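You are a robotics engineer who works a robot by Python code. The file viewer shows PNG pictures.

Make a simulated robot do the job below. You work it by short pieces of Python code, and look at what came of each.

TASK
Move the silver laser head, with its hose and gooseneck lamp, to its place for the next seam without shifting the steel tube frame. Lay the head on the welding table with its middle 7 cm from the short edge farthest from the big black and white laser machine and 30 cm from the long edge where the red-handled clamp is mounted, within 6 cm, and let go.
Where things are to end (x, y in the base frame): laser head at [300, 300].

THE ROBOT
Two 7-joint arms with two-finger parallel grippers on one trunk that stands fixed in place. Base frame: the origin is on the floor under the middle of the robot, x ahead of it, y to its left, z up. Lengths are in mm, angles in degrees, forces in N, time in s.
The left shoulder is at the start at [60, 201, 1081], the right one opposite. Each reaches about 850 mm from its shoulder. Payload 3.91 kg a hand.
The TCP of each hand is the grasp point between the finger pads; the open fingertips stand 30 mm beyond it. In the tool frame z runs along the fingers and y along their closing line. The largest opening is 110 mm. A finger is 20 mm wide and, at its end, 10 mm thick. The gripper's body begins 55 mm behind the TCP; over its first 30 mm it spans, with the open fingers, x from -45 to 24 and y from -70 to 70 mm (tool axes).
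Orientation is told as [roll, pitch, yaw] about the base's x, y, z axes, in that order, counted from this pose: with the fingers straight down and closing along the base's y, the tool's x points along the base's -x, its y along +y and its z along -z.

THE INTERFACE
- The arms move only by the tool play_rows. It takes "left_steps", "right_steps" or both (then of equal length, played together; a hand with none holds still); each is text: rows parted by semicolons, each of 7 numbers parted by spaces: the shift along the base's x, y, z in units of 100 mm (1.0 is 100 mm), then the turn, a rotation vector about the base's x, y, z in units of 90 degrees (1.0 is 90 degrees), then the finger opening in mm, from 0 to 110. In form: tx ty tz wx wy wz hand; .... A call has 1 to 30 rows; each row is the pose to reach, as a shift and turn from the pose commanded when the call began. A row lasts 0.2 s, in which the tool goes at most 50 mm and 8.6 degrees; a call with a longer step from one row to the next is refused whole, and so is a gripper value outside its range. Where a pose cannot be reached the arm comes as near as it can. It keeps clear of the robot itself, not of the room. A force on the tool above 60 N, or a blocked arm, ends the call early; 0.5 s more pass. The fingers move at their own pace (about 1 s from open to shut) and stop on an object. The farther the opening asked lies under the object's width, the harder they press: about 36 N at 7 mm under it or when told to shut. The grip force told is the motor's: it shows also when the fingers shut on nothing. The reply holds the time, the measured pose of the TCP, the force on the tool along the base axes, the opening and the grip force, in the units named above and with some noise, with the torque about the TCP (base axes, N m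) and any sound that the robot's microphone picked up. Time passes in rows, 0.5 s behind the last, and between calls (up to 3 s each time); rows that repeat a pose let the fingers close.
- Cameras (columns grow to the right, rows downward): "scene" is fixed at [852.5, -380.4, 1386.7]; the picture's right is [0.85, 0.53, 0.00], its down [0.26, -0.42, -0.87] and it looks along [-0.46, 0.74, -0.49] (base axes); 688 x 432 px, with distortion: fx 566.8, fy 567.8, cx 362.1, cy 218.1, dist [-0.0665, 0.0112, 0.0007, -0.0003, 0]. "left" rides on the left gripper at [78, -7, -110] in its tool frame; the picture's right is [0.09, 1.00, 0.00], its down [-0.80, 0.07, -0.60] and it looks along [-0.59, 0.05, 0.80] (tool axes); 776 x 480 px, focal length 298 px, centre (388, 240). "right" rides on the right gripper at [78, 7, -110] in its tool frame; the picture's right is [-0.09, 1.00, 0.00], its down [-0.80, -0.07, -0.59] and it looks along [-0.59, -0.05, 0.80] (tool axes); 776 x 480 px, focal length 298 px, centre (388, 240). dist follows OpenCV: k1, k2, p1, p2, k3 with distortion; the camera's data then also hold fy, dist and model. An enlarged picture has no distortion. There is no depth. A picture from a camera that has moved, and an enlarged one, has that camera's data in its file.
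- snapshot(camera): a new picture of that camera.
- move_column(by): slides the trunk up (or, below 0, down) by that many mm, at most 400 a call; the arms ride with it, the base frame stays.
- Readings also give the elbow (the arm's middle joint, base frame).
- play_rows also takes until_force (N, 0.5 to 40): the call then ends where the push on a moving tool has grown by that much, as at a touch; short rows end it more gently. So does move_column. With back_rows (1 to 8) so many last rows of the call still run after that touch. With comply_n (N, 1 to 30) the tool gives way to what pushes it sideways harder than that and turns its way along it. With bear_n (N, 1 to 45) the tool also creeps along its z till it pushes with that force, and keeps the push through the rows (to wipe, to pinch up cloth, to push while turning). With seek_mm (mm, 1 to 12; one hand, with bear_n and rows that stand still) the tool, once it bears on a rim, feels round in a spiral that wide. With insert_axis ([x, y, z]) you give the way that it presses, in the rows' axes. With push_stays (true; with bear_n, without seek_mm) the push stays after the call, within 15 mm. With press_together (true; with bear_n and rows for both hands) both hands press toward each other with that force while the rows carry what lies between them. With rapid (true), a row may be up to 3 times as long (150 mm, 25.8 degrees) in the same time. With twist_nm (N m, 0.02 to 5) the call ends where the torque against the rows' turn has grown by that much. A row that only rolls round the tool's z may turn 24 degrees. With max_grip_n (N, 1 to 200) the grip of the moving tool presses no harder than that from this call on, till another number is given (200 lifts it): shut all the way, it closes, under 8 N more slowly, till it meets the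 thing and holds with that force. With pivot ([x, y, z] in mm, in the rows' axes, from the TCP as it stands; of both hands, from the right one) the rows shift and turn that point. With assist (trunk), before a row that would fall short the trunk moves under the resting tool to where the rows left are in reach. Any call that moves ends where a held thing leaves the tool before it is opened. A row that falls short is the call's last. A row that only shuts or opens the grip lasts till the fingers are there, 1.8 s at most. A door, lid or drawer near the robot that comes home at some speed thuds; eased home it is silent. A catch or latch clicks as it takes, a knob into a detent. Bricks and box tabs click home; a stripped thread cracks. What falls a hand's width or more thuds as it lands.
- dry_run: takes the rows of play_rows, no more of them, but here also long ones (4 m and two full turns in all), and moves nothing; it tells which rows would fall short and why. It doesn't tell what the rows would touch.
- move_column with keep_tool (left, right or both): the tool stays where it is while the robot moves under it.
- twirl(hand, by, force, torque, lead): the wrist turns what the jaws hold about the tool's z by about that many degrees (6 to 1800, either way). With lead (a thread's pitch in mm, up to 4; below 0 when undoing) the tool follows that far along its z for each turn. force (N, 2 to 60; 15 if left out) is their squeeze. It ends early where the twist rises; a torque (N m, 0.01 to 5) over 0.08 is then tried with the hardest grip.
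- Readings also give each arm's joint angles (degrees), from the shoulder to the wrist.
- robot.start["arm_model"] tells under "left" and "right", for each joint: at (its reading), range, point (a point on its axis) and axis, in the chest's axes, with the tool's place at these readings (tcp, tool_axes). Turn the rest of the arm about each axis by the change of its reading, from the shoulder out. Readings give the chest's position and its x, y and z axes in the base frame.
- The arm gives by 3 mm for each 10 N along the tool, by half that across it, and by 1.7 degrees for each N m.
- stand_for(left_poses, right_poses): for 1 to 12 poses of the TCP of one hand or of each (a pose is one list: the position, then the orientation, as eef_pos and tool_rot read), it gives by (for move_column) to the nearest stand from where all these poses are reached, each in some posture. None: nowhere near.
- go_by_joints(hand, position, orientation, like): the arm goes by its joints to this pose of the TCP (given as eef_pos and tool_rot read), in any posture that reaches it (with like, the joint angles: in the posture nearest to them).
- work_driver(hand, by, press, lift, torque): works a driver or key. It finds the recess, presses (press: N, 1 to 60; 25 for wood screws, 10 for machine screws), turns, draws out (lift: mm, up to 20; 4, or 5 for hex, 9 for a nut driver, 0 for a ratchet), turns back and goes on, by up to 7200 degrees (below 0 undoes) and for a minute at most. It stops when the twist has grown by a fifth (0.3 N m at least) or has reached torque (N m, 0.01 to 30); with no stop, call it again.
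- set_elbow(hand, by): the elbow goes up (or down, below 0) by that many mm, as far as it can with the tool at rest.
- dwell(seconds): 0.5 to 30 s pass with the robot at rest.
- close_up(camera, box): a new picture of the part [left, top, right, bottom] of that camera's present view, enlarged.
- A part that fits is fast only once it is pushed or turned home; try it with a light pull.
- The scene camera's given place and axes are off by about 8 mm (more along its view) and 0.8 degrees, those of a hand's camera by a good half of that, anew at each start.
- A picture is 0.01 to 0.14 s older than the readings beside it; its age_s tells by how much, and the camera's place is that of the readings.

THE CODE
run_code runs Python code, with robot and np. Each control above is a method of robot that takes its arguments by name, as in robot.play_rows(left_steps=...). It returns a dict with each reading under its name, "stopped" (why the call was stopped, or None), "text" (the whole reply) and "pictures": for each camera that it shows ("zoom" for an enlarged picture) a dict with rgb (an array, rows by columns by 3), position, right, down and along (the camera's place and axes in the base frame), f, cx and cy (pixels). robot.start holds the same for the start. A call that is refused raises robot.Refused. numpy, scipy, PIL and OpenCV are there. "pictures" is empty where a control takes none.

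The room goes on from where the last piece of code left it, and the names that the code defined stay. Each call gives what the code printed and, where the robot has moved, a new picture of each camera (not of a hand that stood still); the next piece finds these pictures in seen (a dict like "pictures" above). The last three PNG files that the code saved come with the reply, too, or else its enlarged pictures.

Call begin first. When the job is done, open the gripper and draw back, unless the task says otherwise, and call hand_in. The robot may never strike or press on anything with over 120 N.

Request:
begin()

```text
The code runs in /workdir/runs/start0.
t: 0.0
left_eef_pos: [361.6, 375.5, 1038.7]
left_tool_rot: [-0.1, 0.0, 0.0]
left_force: [-0.3, 0.0, -0.3]
left_ft_torque: [0.01, -0.02, 0.02]
left_width: 109.8
left_gripper_force: 0.1
left_joint angles: [13.0, 5.5, -7.1, 107.6, -20.7, 61.4, -10.9]
left_elbow: [90.6, 326.0, 1395.4]
right_eef_pos: [444.8, 2.7, 996.2]
right_tool_rot: [0.0, 0.1, 0.0]
right_force: [-0.3, -0.2, 0.1]
right_ft_torque: [0.0, 0.01, 0.0]
right_width: 110.1
right_gripper_force: 0.0
right_joint angles: [-37.6, 40.8, -9.3, 92.4, -13.3, 58.1, 38.1]
right_elbow: [230.6, -164.9, 1365.3]
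trunk travel left (down, up): [-525.0, 65.0]
chest position: [1.0, 1.6, 1081.7]
chest axes: [[1.0, 0.0002, -0.0016], [-0.0002, 1.0, -0.0009], [0.0016, 0.0009, 1.0]]
at 0 s; pictures: scene, right, left
```

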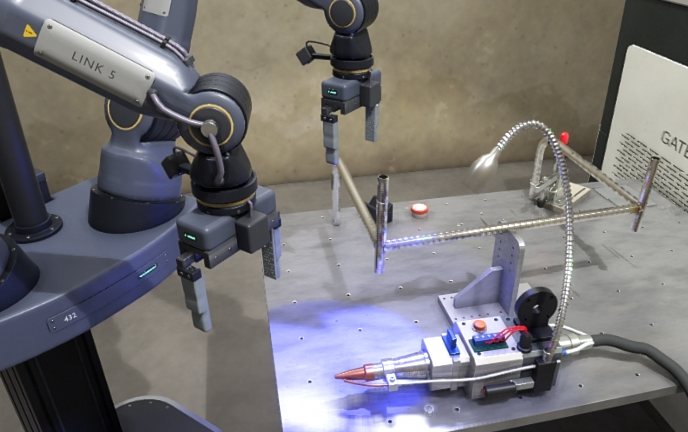

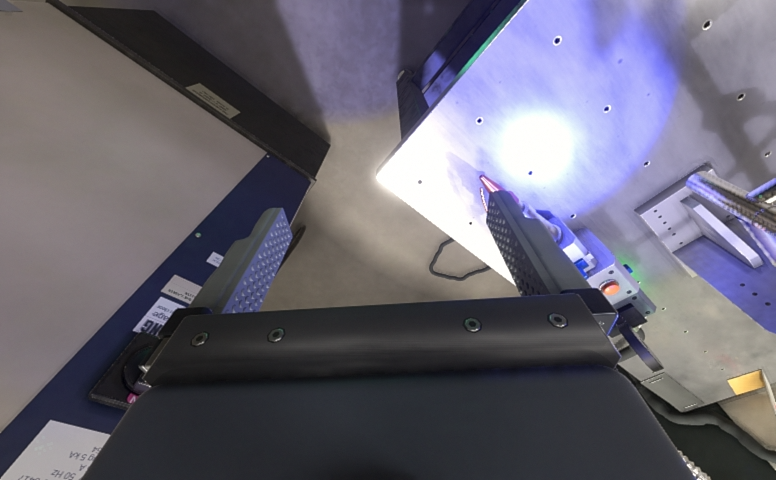

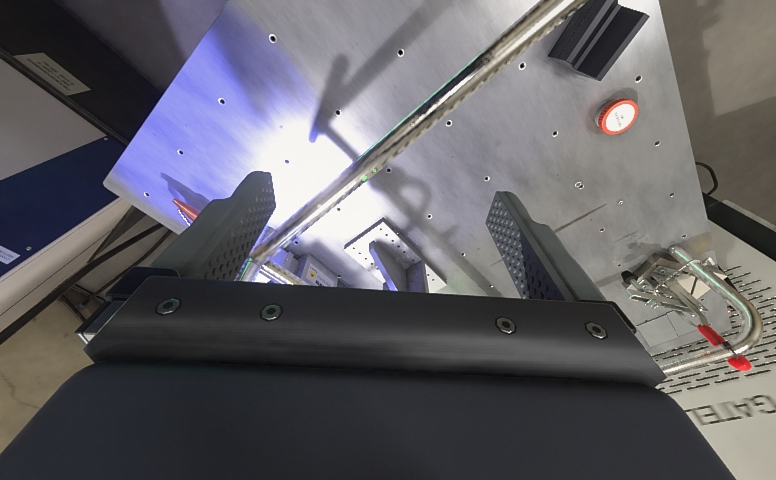

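```python
import json
print(robot.start.keys())
for k,v in robot.start['pictures'].items():
    print(k,{a:(b if a!='rgb' else b.shape) for a,b in v.items()})
print(robot.start['arm_model'])
from PIL import Image
r=robot.close_up(camera='scene',box=[320,220,688,432])
Image.fromarray(r['pictures']['zoom']['rgb']).save('a.png')
r=robot.close_up(camera='scene',box=[300,100,688,330])
Image.fromarray(r['pictures']['zoom']['rgb']).save('b.png')
```

```text
dict_keys(['stopped', 'text', 't', 'left_eef_pos', 'left_tool_rot', 'left_force', 'left_ft_torque', 'left_width', 'left_gripper_force', 'left_joint angles', 'left_elbow', 'right_eef_pos', 'right_tool_rot', 'right_force', 'right_ft_torque', 'right_width', 'right_gripper_force', 'right_joint angles', 'right_elbow', 'trunk travel left (down, up)', 'chest position', 'chest axes', 'pictures', 'arm_model'])
scene {'position': array([ 852.5, -380.4, 1386.7]), 'right': array([0.8501, 0.5267, 0.    ]), 'down': array([ 0.2579, -0.4162, -0.8719]), 'along': array([-0.4592,  0.7412, -0.4896]), 'f': 566.8, 'cx': 362.1, 'cy': 218.1, 'fy': 567.8, 'dist': array([-0.0665,  0.0112,  0.0007, -0.0003,  0.    ]), 'model': 'radial', 'age_s': 0.022, 'rgb': (432, 688, 3)}
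right {'position': array([ 368.3,   10.1, 1107.3]), 'right': array([ 0.0858,  0.9963, -0.0015]), 'down': array([ 0.8029, -0.0683,  0.5922]), 'along': array([ 0.59  , -0.052 , -0.8057]), 'f': 297.8, 'cx': 388.0, 'cy': 240.0, 'age_s': 0.05, 'rgb': (480, 776, 3)}
left {'position': array([ 284.3,  368.4, 1149.6]), 'right': array([-0.0875,  0.9962,  0.0015]), 'down': array([0.8016, 0.0695, 0.5939]), 'along': array([ 0.5916,  0.0532, -0.8046]), 'f': 297.8, 'cx': 388.0, 'cy': 240.0, 'age_s': 0.024, 'rgb': (480, 776, 3)}
{'left': {'at': [13.01, 5.51, -7.07, 107.61, -20.72, 61.42, -10.88], 'range': [[-129.0, 129.0], [-84.0, 118.0], [-147.0, 147.0], [2.0, 152.0], [-164.0, 164.0], [-115.0, 115.0], [-172.0, 172.0]], 'point': [[58.5, 145.4, -150.7], [58.3, 200.4, 0.5], [67.6, 237.0, 94.6], [89.4, 322.3, 314.2], [175.6, 338.9, 266.6], [358.8, 374.2, 165.6], [359.0, 374.3, 95.6]], 'axis': [[-0.0015, 0.342, 0.9397], [-0.2246, 0.9156, -0.3336], [-0.0921, -0.3608, -0.9281], [-0.3422, 0.8868, -0.3107], [-0.8634, -0.1663, 0.4763], [-0.1889, 0.982, 0.0004], [-0.0022, -0.0009, 1.0]], 'slides': [False, False, False, False, False, False, False], 'tcp': [359.3, 374.4, -39.4], 'tool_axes': [[-1.0, -0.0001, -0.0022], [-0.0001, 1.0, 0.0009], [0.0022, 0.0009, -1.0]]}, 'right': {'at': [-37.58, 40.82, -9.29, 92.36, -13.26, 58.09, 38.07], 'range': [[-129.0, 129.0], [-84.0, 118.0], [-147.0, 147.0], [2.0, 152.0], [-164.0, 164.0], [-115.0, 115.0], [-172.0, 172.0]], 'point': [[58.5, -147.1, -151.0], [58.3, -202.4, 0.1], [110.7, -190.8, 86.2], [232.9, -163.8, 286.9], [299.8, -111.5, 234.4], [441.8, -0.3, 122.6], [441.9, -0.2, 52.6]], 'axis': [[0.0015, 0.3438, -0.9391], [-0.6103, 0.7442, 0.2715], [0.5167, 0.1142, 0.8485], [-0.5053, 0.8407, 0.1946], [0.6693, 0.5241, -0.5266], [-0.6167, 0.7872, -0.0004], [0.002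, 0.0011, -1.0]], 'slides': [False, False, False, False, False, False, False], 'tcp': [442.2, -0.1, -82.4], 'tool_axes': [[-1.0, -0.0001, -0.002], [-0.0001, 1.0, 0.0011], [0.002, 0.0011, -1.0]]}}
at 0 s; pictures: a.png, b.png
```

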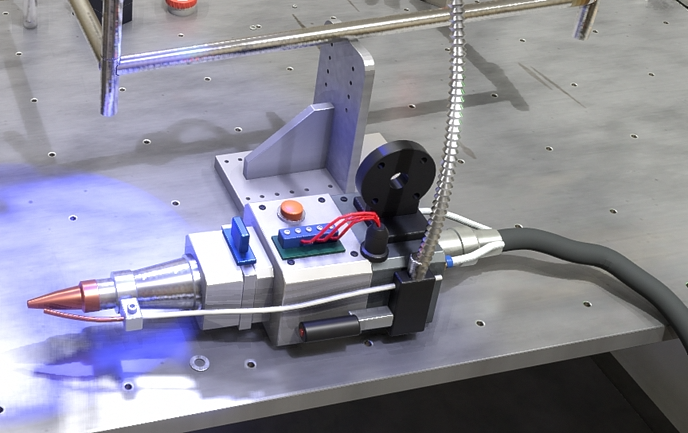

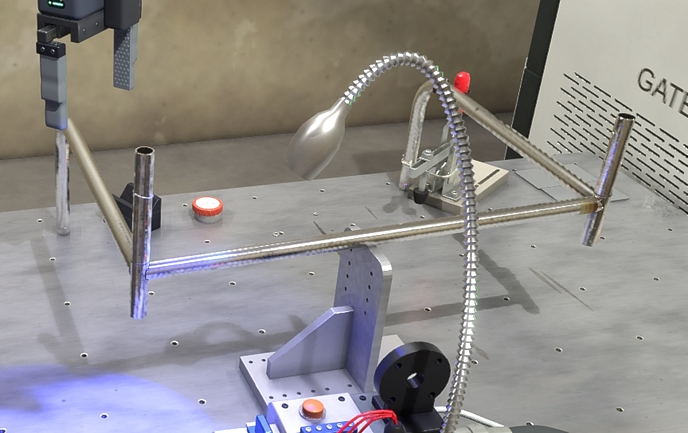

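```python
import cv2
def ray(c,u,v):
    fy=c.get('fy',c['f'])
    if 'dist' in c and c.get('dist') is not None:
        K=np.array([[c['f'],0,c['cx']],[0,fy,c['cy']],[0,0,1]])
        p=cv2.undistortPoints(np.array([[[u,v]]],float),K,np.array(c['dist']))[0,0]
    else:
        p=[(u-c['cx'])/c['f'],(v-c['cy'])/fy]
    d=np.array(c['right'])*p[0]+np.array(c['down'])*p[1]+np.array(c['along'])
    return np.array(c['position'],float),d/np.linalg.norm(d)
def proj(c,P):
    P=np.array(P,float).reshape(-1,3)-c['position']
    x=P@c['right'];y=P@c['down'];z=P@c['along']
    x=x/z;y=y/z
    if 'dist' in c and c.get('dist') is not None:
        k1,k2,p1,p2,k3=c['dist'];r2=x*x+y*y;s=1+k1*r2+k2*r2*r2+k3*r2**3
        x,y=x*s+2*p1*x*y+p2*(r2+2*x*x),y*s+p1*(r2+2*y*y)+2*p2*x*y
    return np.c_[c['cx']+c['f']*x,c['cy']+c.get('fy',c['f'])*y]
def tri(*obs):
    A=np.zeros((3,3));b=np.zeros(3);R=[]
    for c,u,v in obs:
        o,d=ray(c,u,v);M=np.eye(3)-np.outer(d,d);A+=M;b+=M@o;R.append((o,M))
    P=np.linalg.solve(A,b)
    return P.round(1),[round(float(np.linalg.norm(M@(P-o))),1) for o,M in R]
def onz(c,u,v,z):
    o,d=ray(c,u,v);return (o+d*(z-o[2])/d[2]).round(1)
S0=robot.start['pictures']['scene'];L0=robot.start['pictures']['left'];R0=robot.start['pictures']['right']
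print('cap',tri((S0,419,208),(L0,619,116)))
print('corner',tri((R0,377,177),(L0,104,183)))
print('tip',tri((S0,335,376),(R0,480,176),(L0,172,200)))
print('button',tri((S0,479,325),(R0,610,288)))
print('redhandle',tri((S0,564,137),(L0,740,363)))
def big(c,name,box=None,s=2):
    im=Image.fromarray(c['rgb'])
    if box: im=im.crop(box)
    im=im.resize((int(im.width*s),int(im.height*s)),Image.LANCZOS);im.save(name)
big(S0,'a.png');big(L0,'b.png');big(R0,'c.png')
```

```text
cap (array([356.3, 663.6, 765.7]), [3.9, 3.9])
corner (array([514.2, -18.3, 761.2]), [8.4, 8.4])
tip (array([508.7,  98.7, 799. ]), [1.6, 5.6, 6.7])
button (array([658.1, 261.1, 843.6]), [0.7, 0.7])
redhandle (array([611.8, 871.8, 926.9]), [0.2, 0.2])
at 0 s; pictures: a.png, b.png, c.png
```

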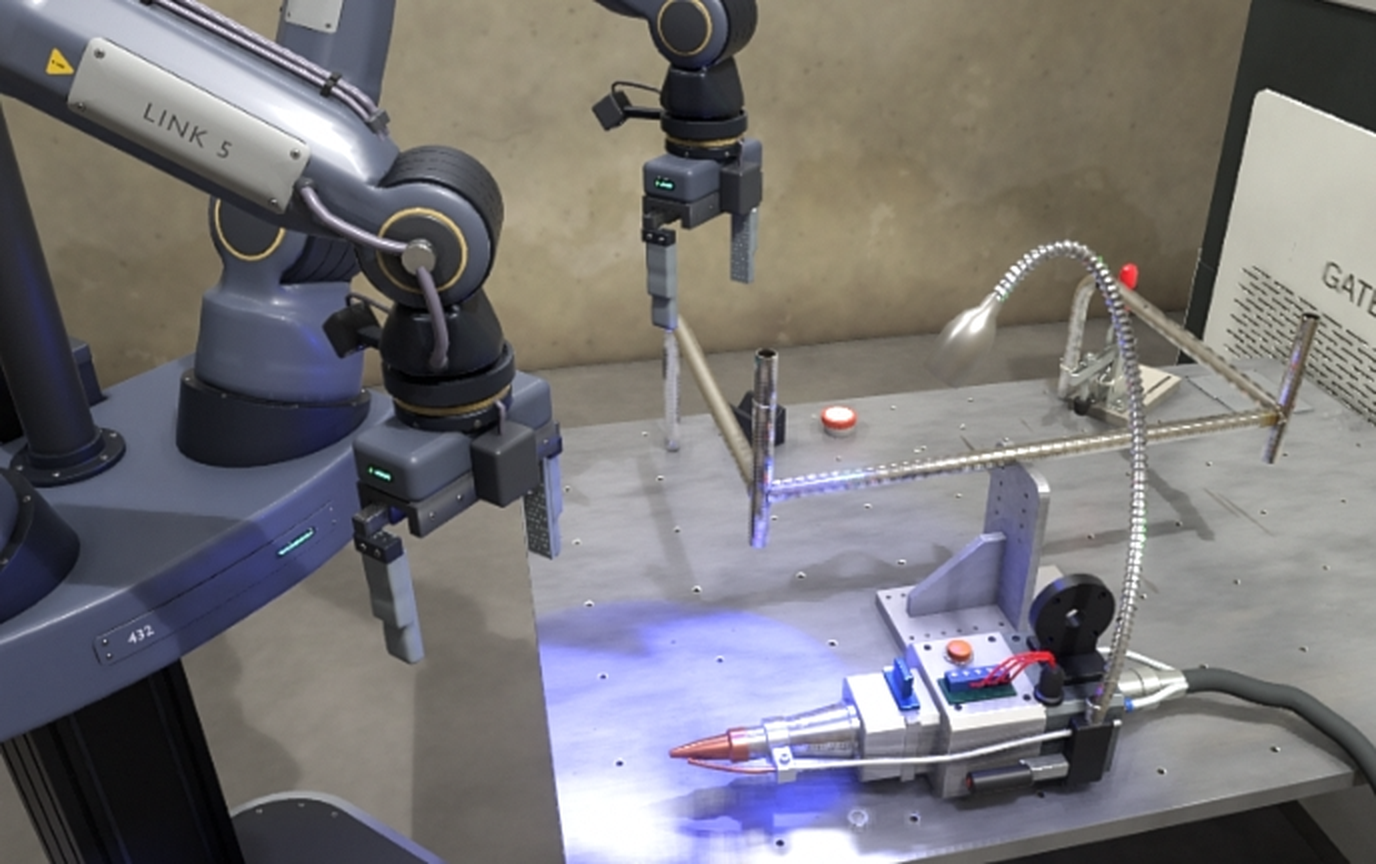

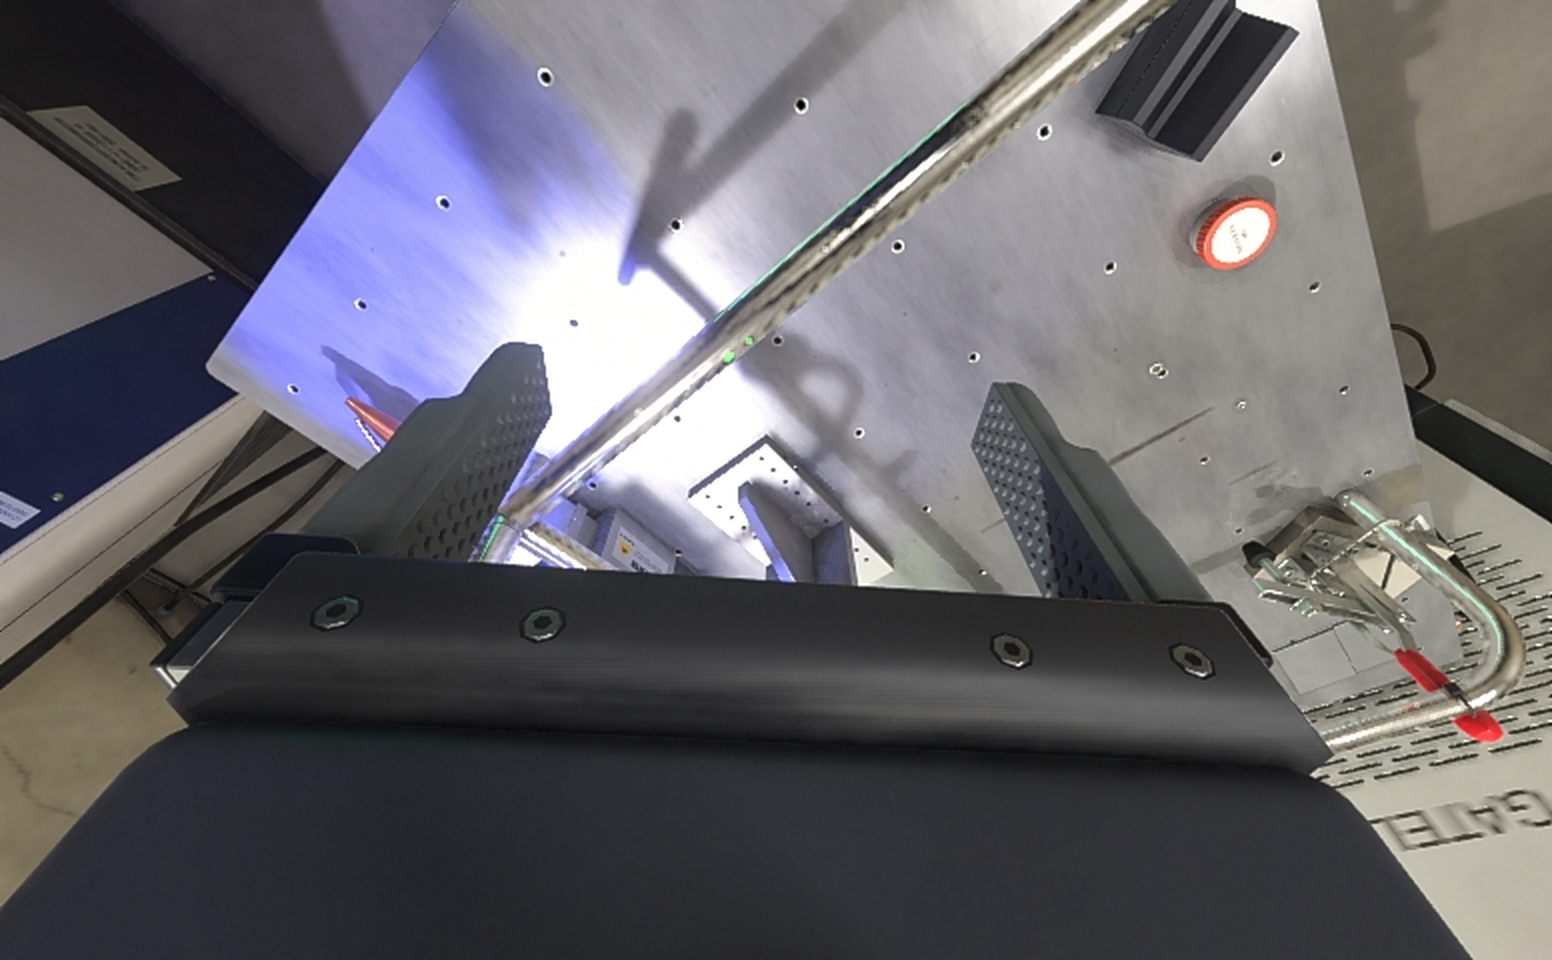

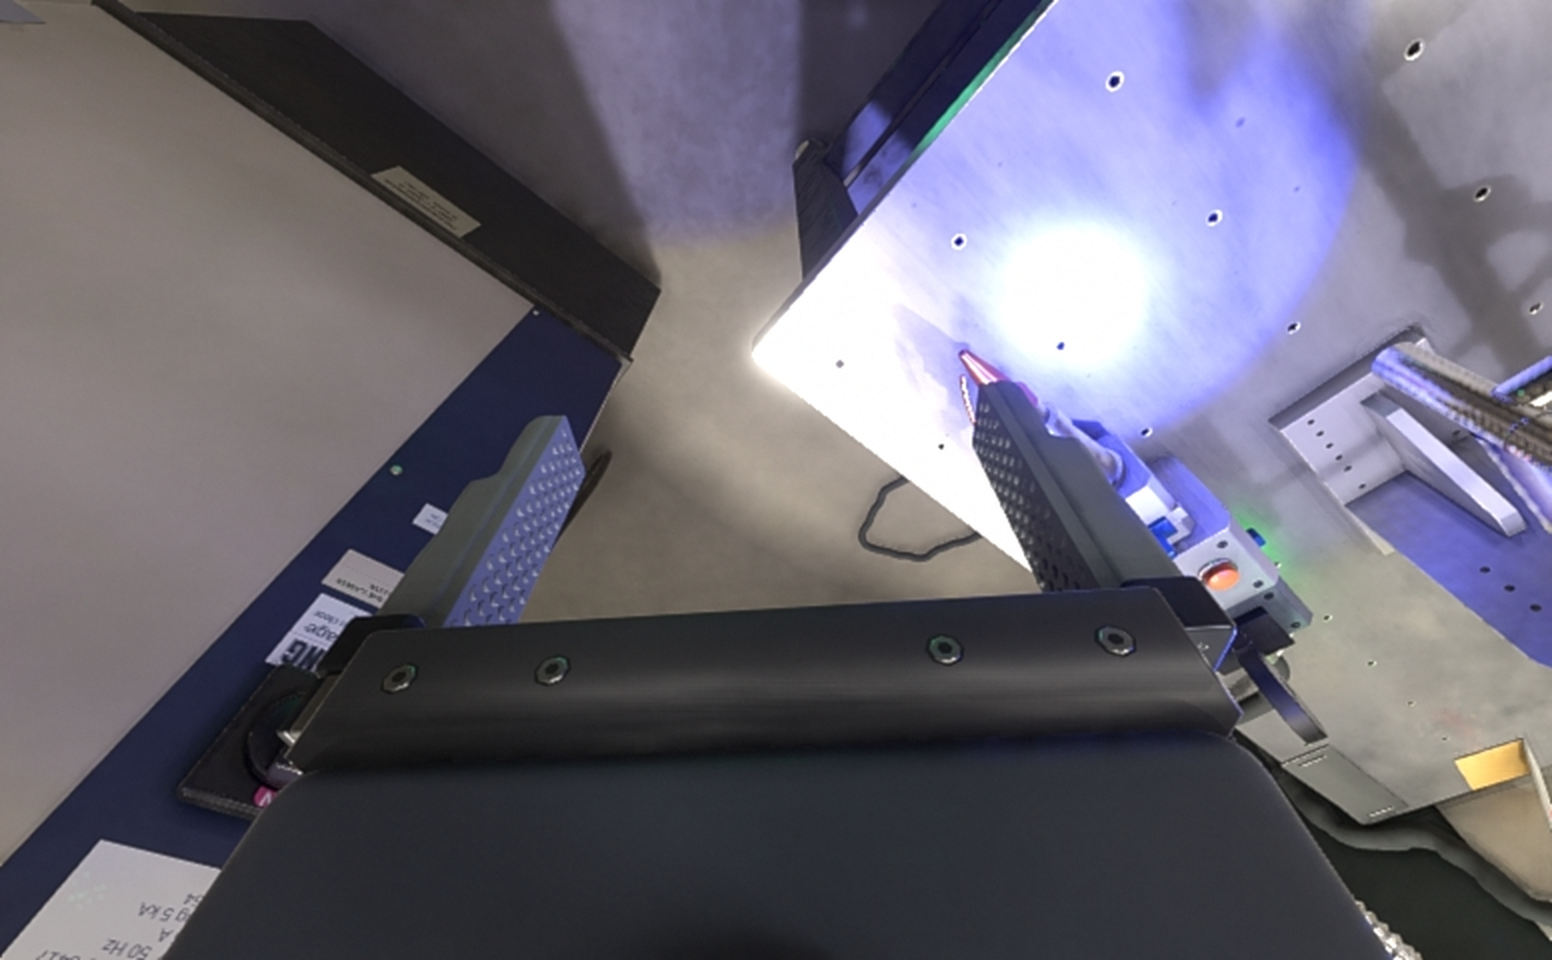

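```python
from PIL import ImageDraw
def topview(c,z,name,x0=-50,x1=1200,y0=-200,y1=1200,s=0.8,marks=[]):
    # picture: up = +x, left = +y
    H=int((x1-x0)*s);W=int((y1-y0)*s)
    xs=x1-np.arange(H)/s;ys=y1-np.arange(W)/s
    X,Y=np.meshgrid(xs,ys,indexing='ij')
    P=np.c_[X.ravel(),Y.ravel(),np.full(X.size,z)]
    uv=proj(c,P);dz=(P-c['position'])@c['along']
    uv[dz<=10]=-100
    im=cv2.remap(c['rgb'],uv[:,0].reshape(H,W).astype('f'),uv[:,1].reshape(H,W).astype('f'),cv2.INTER_CUBIC)
    im=Image.fromarray(im);d=ImageDraw.Draw(im)
    for x in range(-200,1500,100):
        d.line([(0,(x1-x)*s),(W,(x1-x)*s)],fill=(0,160,0));d.text((2,(x1-x)*s),f'x{x}',fill=(255,255,0))
    for y in range(-400,1500,100):
        d.line([((y1-y)*s,0),((y1-y)*s,H)],fill=(0,160,0));d.text(((y1-y)*s,2),f'y{y}',fill=(255,255,0))
    for m in marks:
        u,v=(y1-m[1])*s,(x1-m[0])*s;d.ellipse([u-5,v-5,u+5,v+5],outline=(255,0,0),width=2)
    im.save(name)
topview(S0,750,'a.png',marks=[(300,300)]);topview(L0,750,'b.png',marks=[(300,300)]);topview(R0,750,'c.png',marks=[(300,300)])
```

```text
at 0 s; pictures: a.png, b.png, c.png
```

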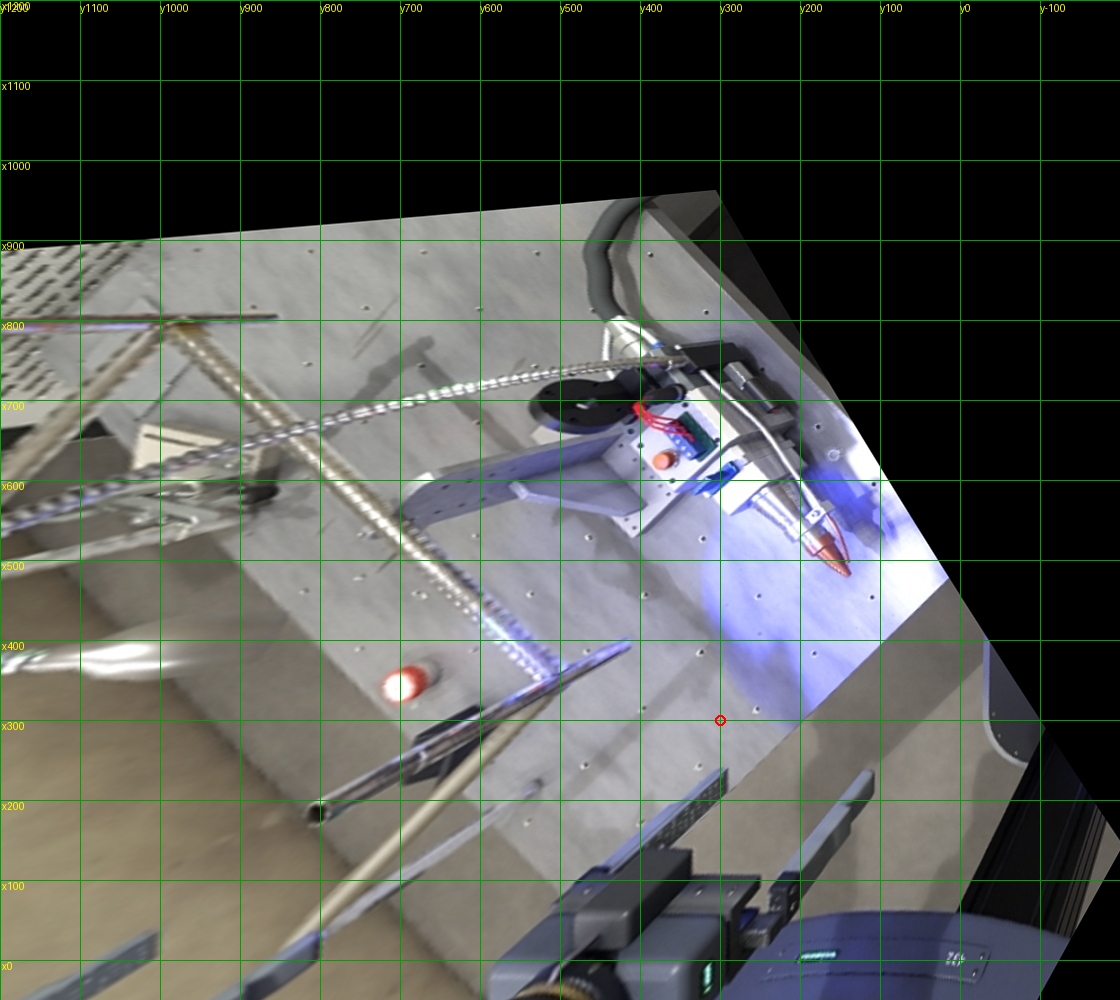

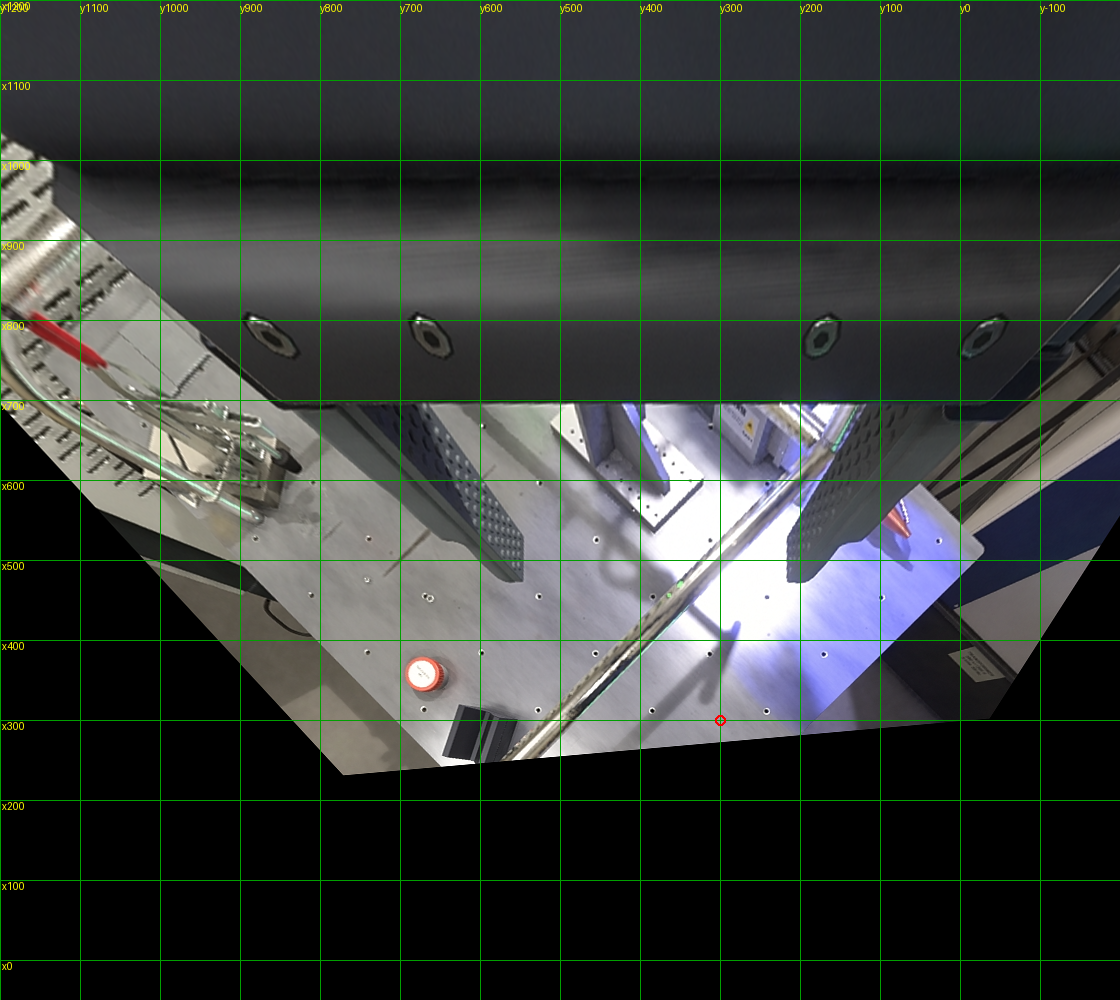

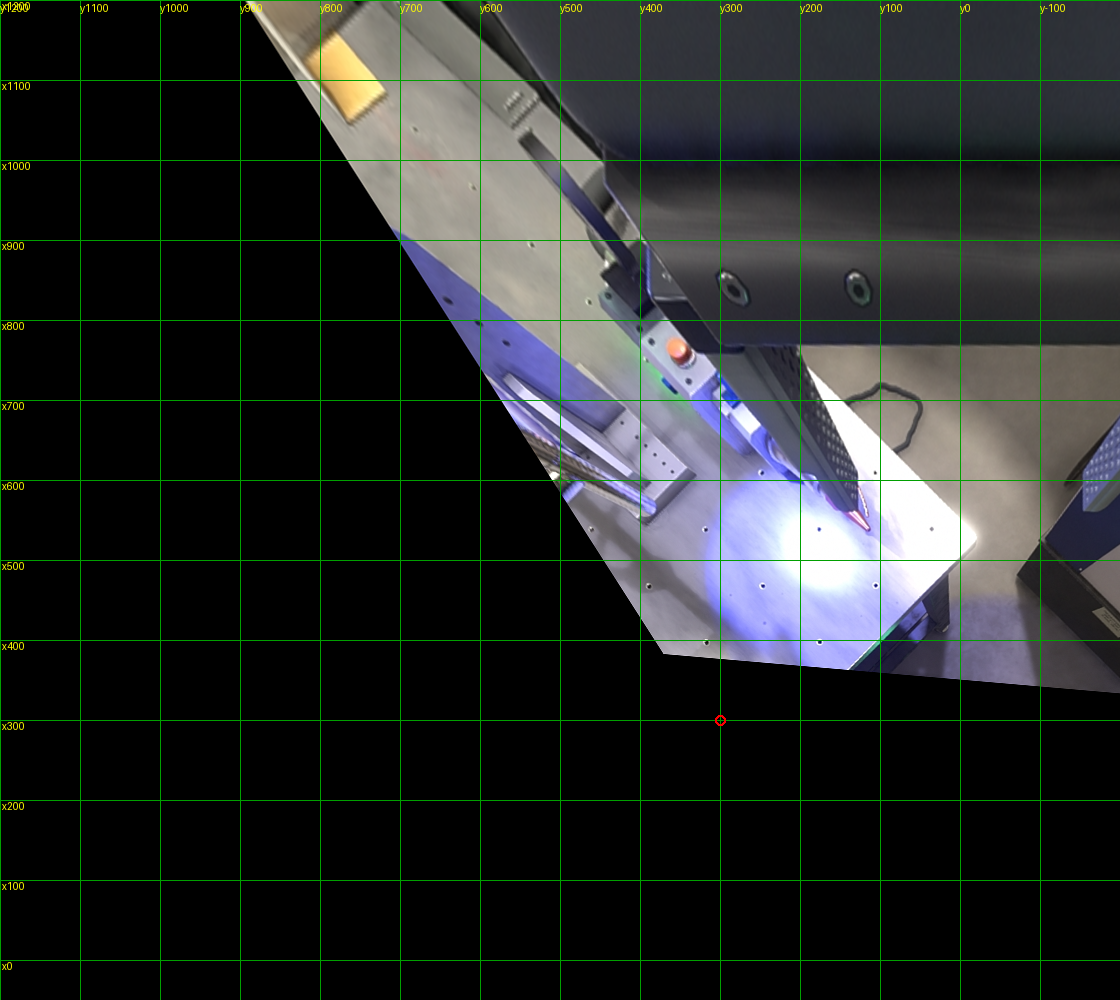

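```python
def ab(P): return np.array([(P[0]+P[1])/2**.5,(P[1]-P[0])/2**.5,P[2]]).round(1)
def xy(a,b,z): return np.array([(a-b)/2**.5,(a+b)/2**.5,z])
J=tri((S0,381,245),(L0,254,262));print('junction',J,ab(J[0]))
B=tri((S0,379,272),(R0,690,180));print('post bottom',B,ab(B[0]))
f=onz(S0,336,223,750);print('leg foot',f,ab(f))
for z in (960,980,1000,1020): print(onz(S0,383,176,z))
print('gooseneck base');
for z in (810,830,850): print(onz(S0,549,360,z),ab(onz(S0,549,360,z)))
print('lamp')
for z in (1050,1100,1150,1200): print(onz(S0,485,163,z),ab(onz(S0,485,163,z)),ab(onz(S0,533,124,z)))
r=robot.close_up(camera='right',box=[560,100,776,480])
Image.fromarray(r['pictures']['zoom']['rgb']).save('a.png')
r=robot.close_up(camera='scene',box=[420,270,620,410])
Image.fromarray(r['pictures']['zoom']['rgb']).save('b.png')
```

```text
junction (array([488.9, 255.9, 927.3]), [3.0, 3.0]) [ 526.7 -164.8  927.3]
post bottom (array([493.5, 247.2, 883.7]), [1.7, 1.7]) [ 523.8 -174.2  883.7]
leg foot [217.1 533.2 750. ] [530.5 223.5 750. ]
[403.6 414.4 960. ]
[424.7 377.2 980. ]
[ 445.7  339.9 1000. ]
[ 466.8  302.7 1020. ]
gooseneck base
[762.7 279.1 810. ] [ 736.7 -342.   810. ]
[765.8 256.2 830. ] [ 722.7 -360.3  830. ]
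[768.9 233.3 850. ] [ 708.7 -378.7  850. ]
lamp
[ 603.5  365.6 1050. ] [ 685.3 -168.2 1050. ] [ 837.3  -30.6 1050. ]
[ 640.5  254.8 1100. ] [ 633.1 -272.7 1100. ] [ 762.5 -155.6 1100. ]
[ 677.4  144.  1150. ] [ 580.8 -377.2 1150. ] [ 687.7 -280.4 1150. ]
[ 714.4   33.2 1200. ] [ 528.6 -481.7 1200. ] [ 613.  -405.4 1200. ]
at 0 s; pictures: a.png, b.png
```

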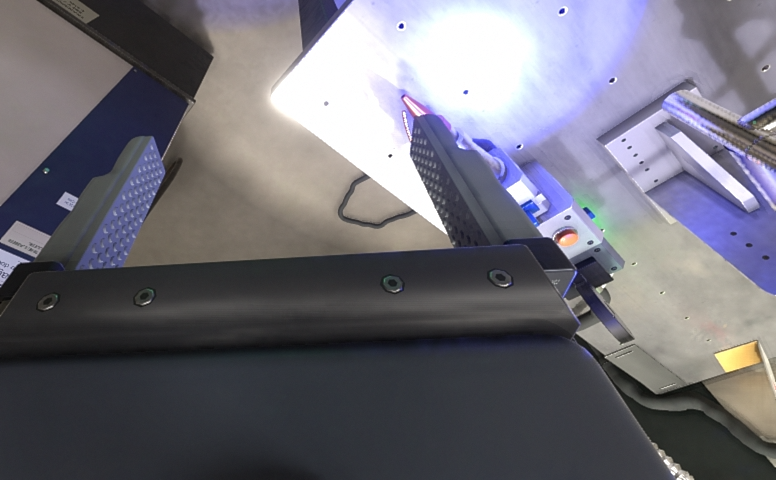

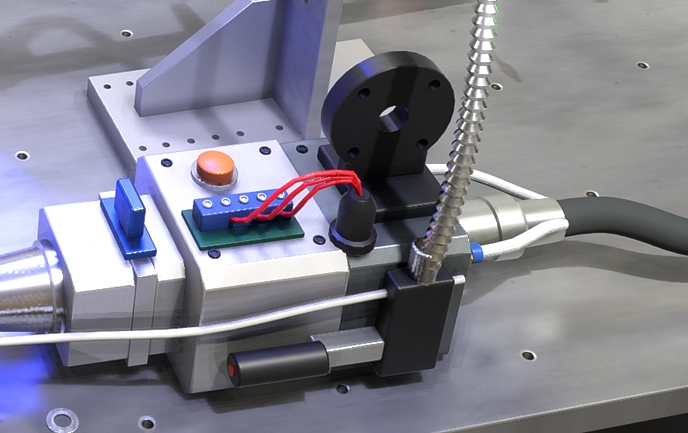

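```python
from scipy.spatial.transform import Rotation as Rot
RD=np.diag([-1.,1,-1])
def Rof(rpy): return Rot.from_euler('xyz',rpy,degrees=True)
last=dict(robot.start)
def upd(r):
    for k,v in r.items():
        if k!='pictures': last[k]=v
    return r
def show(r,h=None):
    for hh in ([h] if h else ['left','right']):
        if hh+'_eef_pos' in r:
            print(hh,'pos',r[hh+'_eef_pos'],'rot',r[hh+'_tool_rot'],'F',r[hh+'_force'],'T',r[hh+'_ft_torque'],'w',r[hh+'_width'],'gf',r[hh+'_gripper_force'],'\n   j',r[hh+'_joint angles'],'elb',r[hh+'_elbow'])
    print('stopped',r['stopped'])
def rows_to(h,pos,rpy,w,mm=30,deg=6,n=None,start=None,ease=False):
    p0=np.array(last[h+'_eef_pos'] if start is None else start[0],float);r0=Rof(last[h+'_tool_rot'] if start is None else start[1])
    d=np.array(pos,float)-p0;rv=(Rof(rpy)*r0.inv()).as_rotvec(degrees=True)
    if n is None: n=int(max(1,np.ceil(np.linalg.norm(d)/mm),np.ceil(np.linalg.norm(rv)/deg)))
    n=min(n,30)
    out=[]
    for i in range(1,n+1):
        s=i/n
        if ease: s=0.5*s+0.5*(3*s*s-2*s**3)
        out.append(' '.join(f'{v:.4f}' for v in [*(d*s/100),*(rv*s/90)])+f' {w}')
    return '; '.join(out)
def go(h,pos,rpy,w,mm=30,deg=6,n=None,ease=False,**k):
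    r=upd(robot.play_rows(**{h+'_steps':rows_to(h,pos,rpy,w,mm,deg,n,ease=ease)},**k));show(r,h);return r
def dry(h,pos,rpy,w=110):
    r=robot.dry_run(**{h+'_steps':rows_to(h,pos,rpy,w)});print(r['text'])
dry('right',[430,-20,1080],[0,-40,35])
```

```text
every row is in reach
at 0 s; pictures: scene
```

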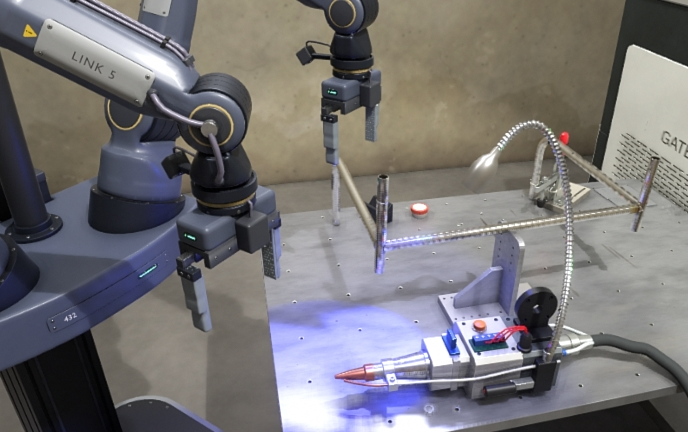

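```python
r=go('right',[430,-20,1080],[0,-40,35],110)
```

```text
right pos [428.2, -24.0, 1082.0] rot [0.2, -40.1, 34.9] F [-0.1, 0.6, 0.1] T [-0.01, -0.04, 0.02] w 110.1 gf 0.0 
   j [-36.2, 12.7, -6.9, 121.2, -31.3, 18.2, 16.5] elb [121.1, -272.4, 1407.5]
stopped None
at 3 s; pictures: scene, right
```

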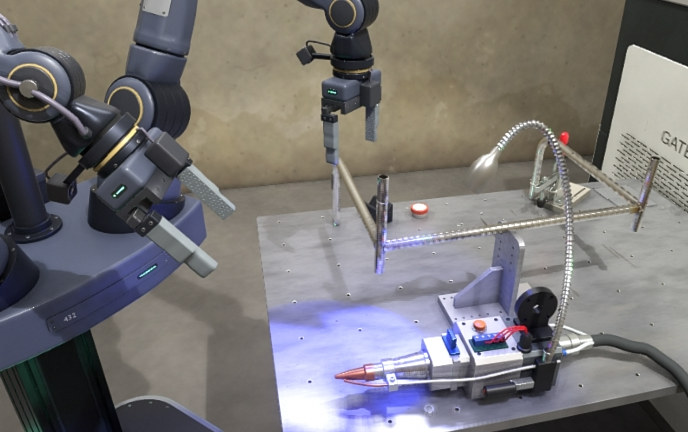

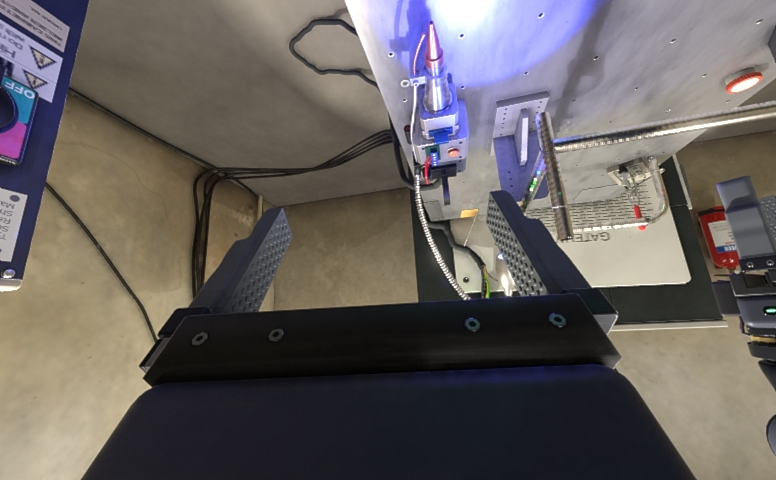

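```python
R1=seen['right'];S1=seen['scene']
def zoom(cam,box,name,flip=False):
    r=robot.close_up(camera=cam,box=box);z=r['pictures']['zoom']
    im=Image.fromarray(z['rgb'])
    im.save(name);return z
Z1=zoom('right',[340,10,560,150],'a.png');Z2=zoom('right',[340,110,560,250],'b.png');Z3=zoom('right',[340,180,600,340],'c.png')
print({a:b for a,b in Z1.items() if a!='rgb'})
```

```text
{'position': array([ 316.8,  -92.1, 1115.7]), 'right': array([-0.516 ,  0.8547,  0.0577]), 'down': array([0.231 , 0.0739, 0.9701]), 'along': array([ 0.8248,  0.5139, -0.2356]), 'f': 1021.1, 'cx': 175.4, 'cy': 788.6, 'age_s': 0.036}
at 3 s; pictures: a.png, b.png, c.png
```

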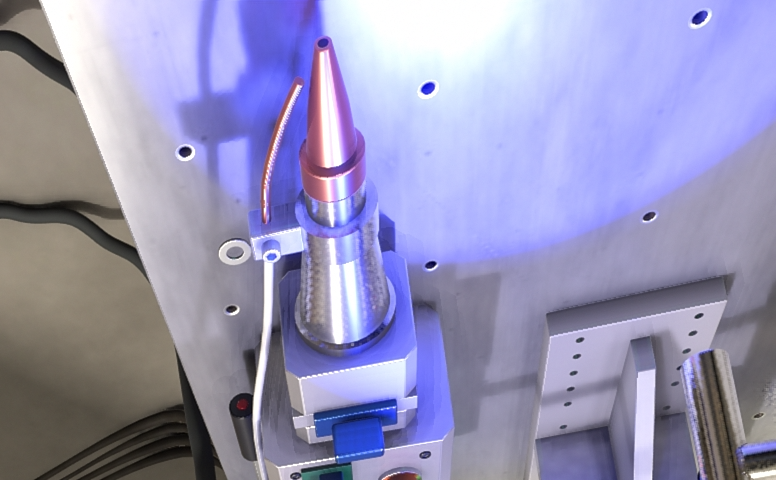

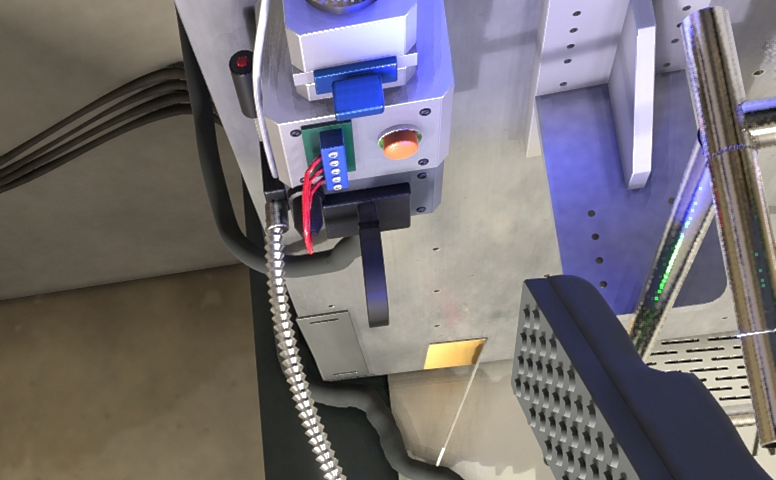

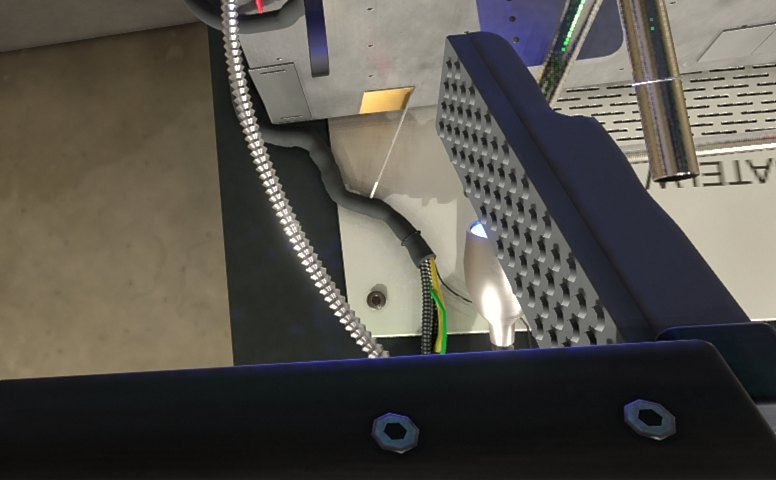

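```python
SZ=zoom('scene',[420,270,620,410],'a.png')
SZ2=zoom('scene',[450,100,600,200],'b.png')
def T(n,*o):
    P,e=tri(*o);print(n,P,'ab',ab(P),e);return P
T('bulb',(S1,485,163),(Z3,492,290))
T('neck',(S1,497,149),(Z3,503,345))
T('button',(SZ,215,162),(Z2,401,146))
T('goosebase',(SZ,429,247),(Z2,277,228))
T('ringtop',(SZ,390,57),(Z2,378,322))
T('bluehandle',(SZ,127,187),(Z2,359,110))
T('screw FL',(SZ,214,254),(Z2,295,132))
T('screw FR',(SZ,166,163),(Z2,425,112))
T('screw BR',(SZ,264,151),(Z2,423,162))
T('screw BBR',(SZ,302,149),(Z2,421,209))
T('tip',(S1,335,376),(Z1,323,42))
T('posttop',(S1,383,176),(Z3,675,178))
T('postbot',(S1,379,272),(Z2,703,12))
T('washer',(SZ,62,420),(Z1,234,251))
```

```text
bulb [ 621.9  311.1 1073.2] ab [ 659.7 -219.8 1073.2] [1.3, 1.3]
neck [ 631.6  322.8 1097. ] ab [ 674.9 -218.4 1097. ] [3.5, 3.5]
button [657.  266.3 845.1] ab [ 652.9 -276.3  845.1] [2.8, 2.8]
goosebase [762.1 263.9 844.4] ab [ 725.5 -352.3  844.4] [3.8, 3.8]
ringtop [722.4 299.6 913.5] ab [ 722.7 -299.   913.5] [3.4, 3.4]
bluehandle [632.  215.9 853.2] ab [ 599.6 -294.2  853.2] [1.6, 1.6]
screw FL [678.4 213.7 838.4] ab [ 630.8 -328.6  838.4] [3.6, 3.6]
screw FR [634.3 261.4 838.8] ab [ 633.4 -263.7  838.8] [3.5, 3.5]
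screw BR [671.9 296.6 838.5] ab [ 684.8 -265.4  838.5] [3.9, 3.9]
screw BBR [688.6 303.4 851.3] ab [ 701.4 -272.4  851.3] [11.0, 11.0]
tip [510.6 100.9 801.7] ab [ 432.4 -289.7  801.7] [2.2, 2.2]
posttop [ 492.6  256.7 1045.6] ab [ 529.8 -166.8 1045.6] [0.8, 0.8]
postbot [490.3 255.1 881.7] ab [ 527.1 -166.3  881.7] [1.6, 1.6]
washer [635.6 153.4 761.5] ab [ 557.9 -341.   761.5] [3.5, 3.5]
at 3 s; pictures: a.png, b.png
```

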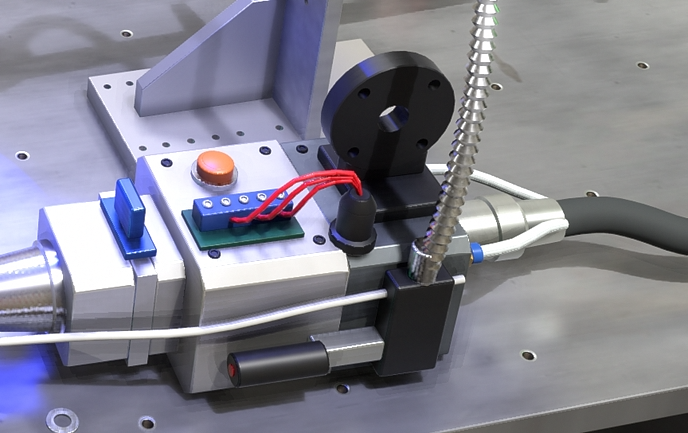

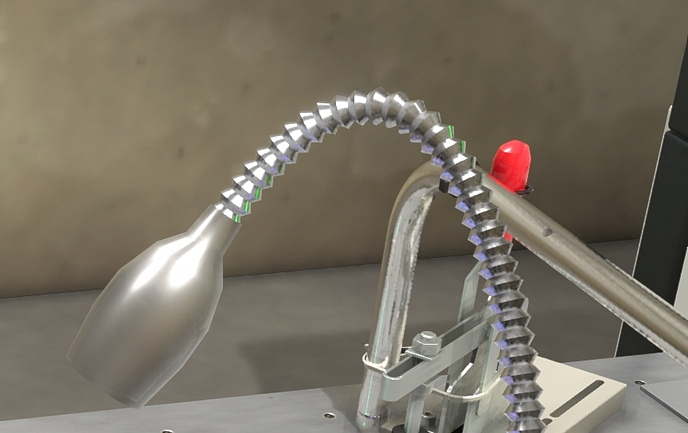

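```python
for z in (0,100): print(onz(R0,330,145,z),onz(R0,313,180,z),onz(R0,50,0,z))
T('switch',(R0,131,398),(R1,8,148))
T('screw',(R0,198,235),(R1,78,25))
print(ray(R1,20,288),ray(R1,86,0))
big(R1,'a.png',[0,0,450,340],3)
```

```text
[ 721.5 -239.6    0. ] [ 855.3 -336.2    0. ] [ 234.8 -964.5    0. ]
[ 689.6 -217.1  100. ] [ 811.3 -304.9  100. ] [ 246.9 -876.5  100. ]
switch [ 582.4 -204.9  998.6] ab [ 266.9 -556.7  998.6] [2.4, 2.4]
screw [ 485.2 -144.1  953.1] ab [ 241.2 -445.   953.1] [20.8, 20.8]
(array([ 316.8,  -92.1, 1115.7]), array([ 0.9385851 , -0.33193562, -0.09421649])) (array([ 316.8,  -92.1, 1115.7]), array([ 0.71005004, -0.25202629, -0.65750414]))
at 3 s; pictures: a.png
```

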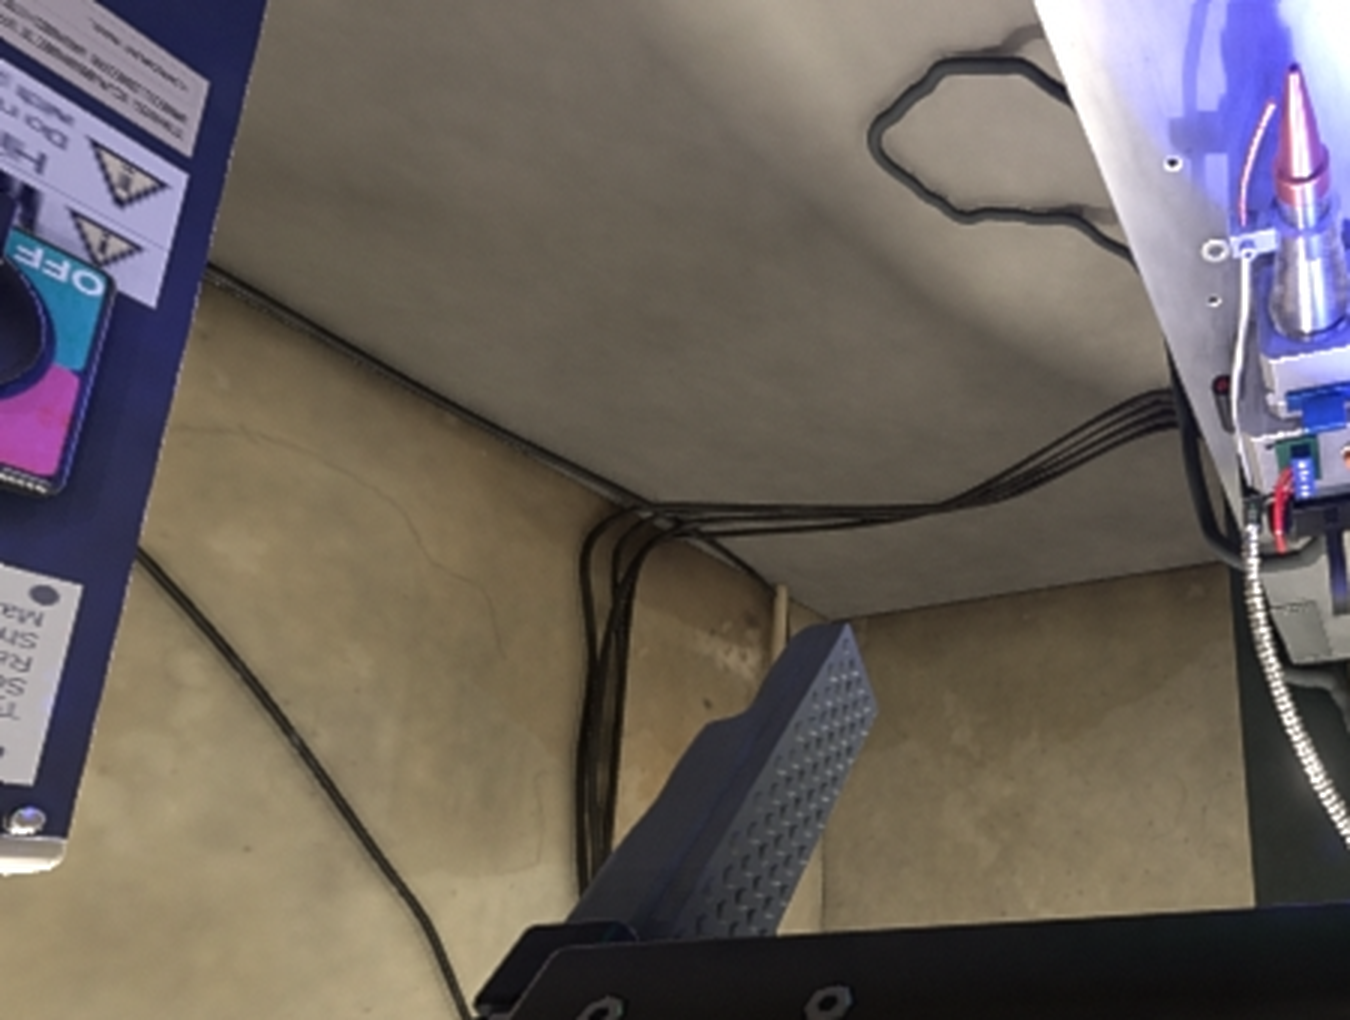

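```python
AM=robot.start['arm_model']
def fk(h,q,chest=None):
    m=AM[h];R=np.eye(3);t=np.zeros(3);pts=[];axs=[]
    for i in range(7):
        p=R@np.array(m['point'][i])+t;a=R@np.array(m['axis'][i]);a/=np.linalg.norm(a)
        pts.append(p);axs.append(a)
        Ri=Rot.from_rotvec(a*np.radians(q[i]-m['at'][i])).as_matrix()
        R=Ri@R;t=Ri@(t-p)+p
    C=np.array(last['chest axes']).T;c=np.array(last['chest position'] if chest is None else chest)
    tcp=C@(R@np.array(m['tcp'])+t)+c;TA=C@R@np.array(m['tool_axes']).T
    return [C@p+c for p in pts],[C@a for a in axs],tcp,TA
p,a,t,TA=fk('right',last['right_joint angles']);print(t,last['right_eef_pos'],p[3],last['right_elbow'])
p,a,t,TA=fk('left',last['left_joint angles']);print(t,last['left_eef_pos'],p[3],last['left_elbow'])
ZA=zoom('scene',[270,0,430,170],'a.png');ZB=zoom('scene',[0,40,300,300],'b.png')
print(ZA['f'],ZB['f'])
print(proj(ZA,[p[5],p[6],t]),(p[5]-ZA['position'])@ZA['along'])
p,a,t,TA=fk('right',last['right_joint angles']);print(proj(ZB,[p[5],p[6],t]),(p[5]-ZB['position'])@ZB['along'])
# gooseneck curve
sc=np.array([(549,360),(557,330),(564,300),(569,270),(571,240),(570,210),(566,180),(560,155),(552,136),(542,126),(532,123),(520,127),(508,137),(499,146)],float)
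from scipy.interpolate import interp1d
tt=np.linspace(0,len(sc)-1,400);scd=interp1d(np.arange(len(sc)),sc,axis=0)(tt)
for u,v in [(232,20),(238,80),(255,140),(280,205),(315,270),(350,325),(378,353)]:
    best=min((tri((S1,*q),(Z3,u,v)) for q in scd[:330]),key=lambda x:x[1][0]);print(ab(best[0]),best[1])
```

```text
[ 425.66254127  -23.78469284 1083.47166132] [428.2, -24.0, 1082.0] [ 118.56462932 -273.17442769 1406.60983418] [121.1, -272.4, 1407.5]
[ 360.33690567  376.13692672 1041.40252012] [361.7, 375.5, 1038.9] [  91.32074569  323.90386647 1395.43466298] [89.8, 323.1, 1393.6]
1424.6 916.6
[[341.67464029  21.81906406]
 [342.92825515 140.03949098]
 [344.91001015 344.13882385]] 855.574794015756
[[ 73.72636331  75.92908459]
 [175.79232707 162.45824909]
 [345.67930636 306.45319461]] 525.366553068803
[ 730.5 -352.2  867.5] [0.2, 0.2]
[ 731.4 -351.9  911.2] [0.3, 0.3]
[ 735.5 -344.5  953.5] [0.3, 0.3]
[ 738.5 -332.3  998.8] [0.2, 0.2]
[ 739.4 -314.3 1043. ] [0.3, 0.3]
[ 736.6 -296.2 1079.8] [0.1, 0.1]
[ 735.7 -281.2 1098.2] [0.0, 0.0]
at 3 s; pictures: a.png, b.png
```

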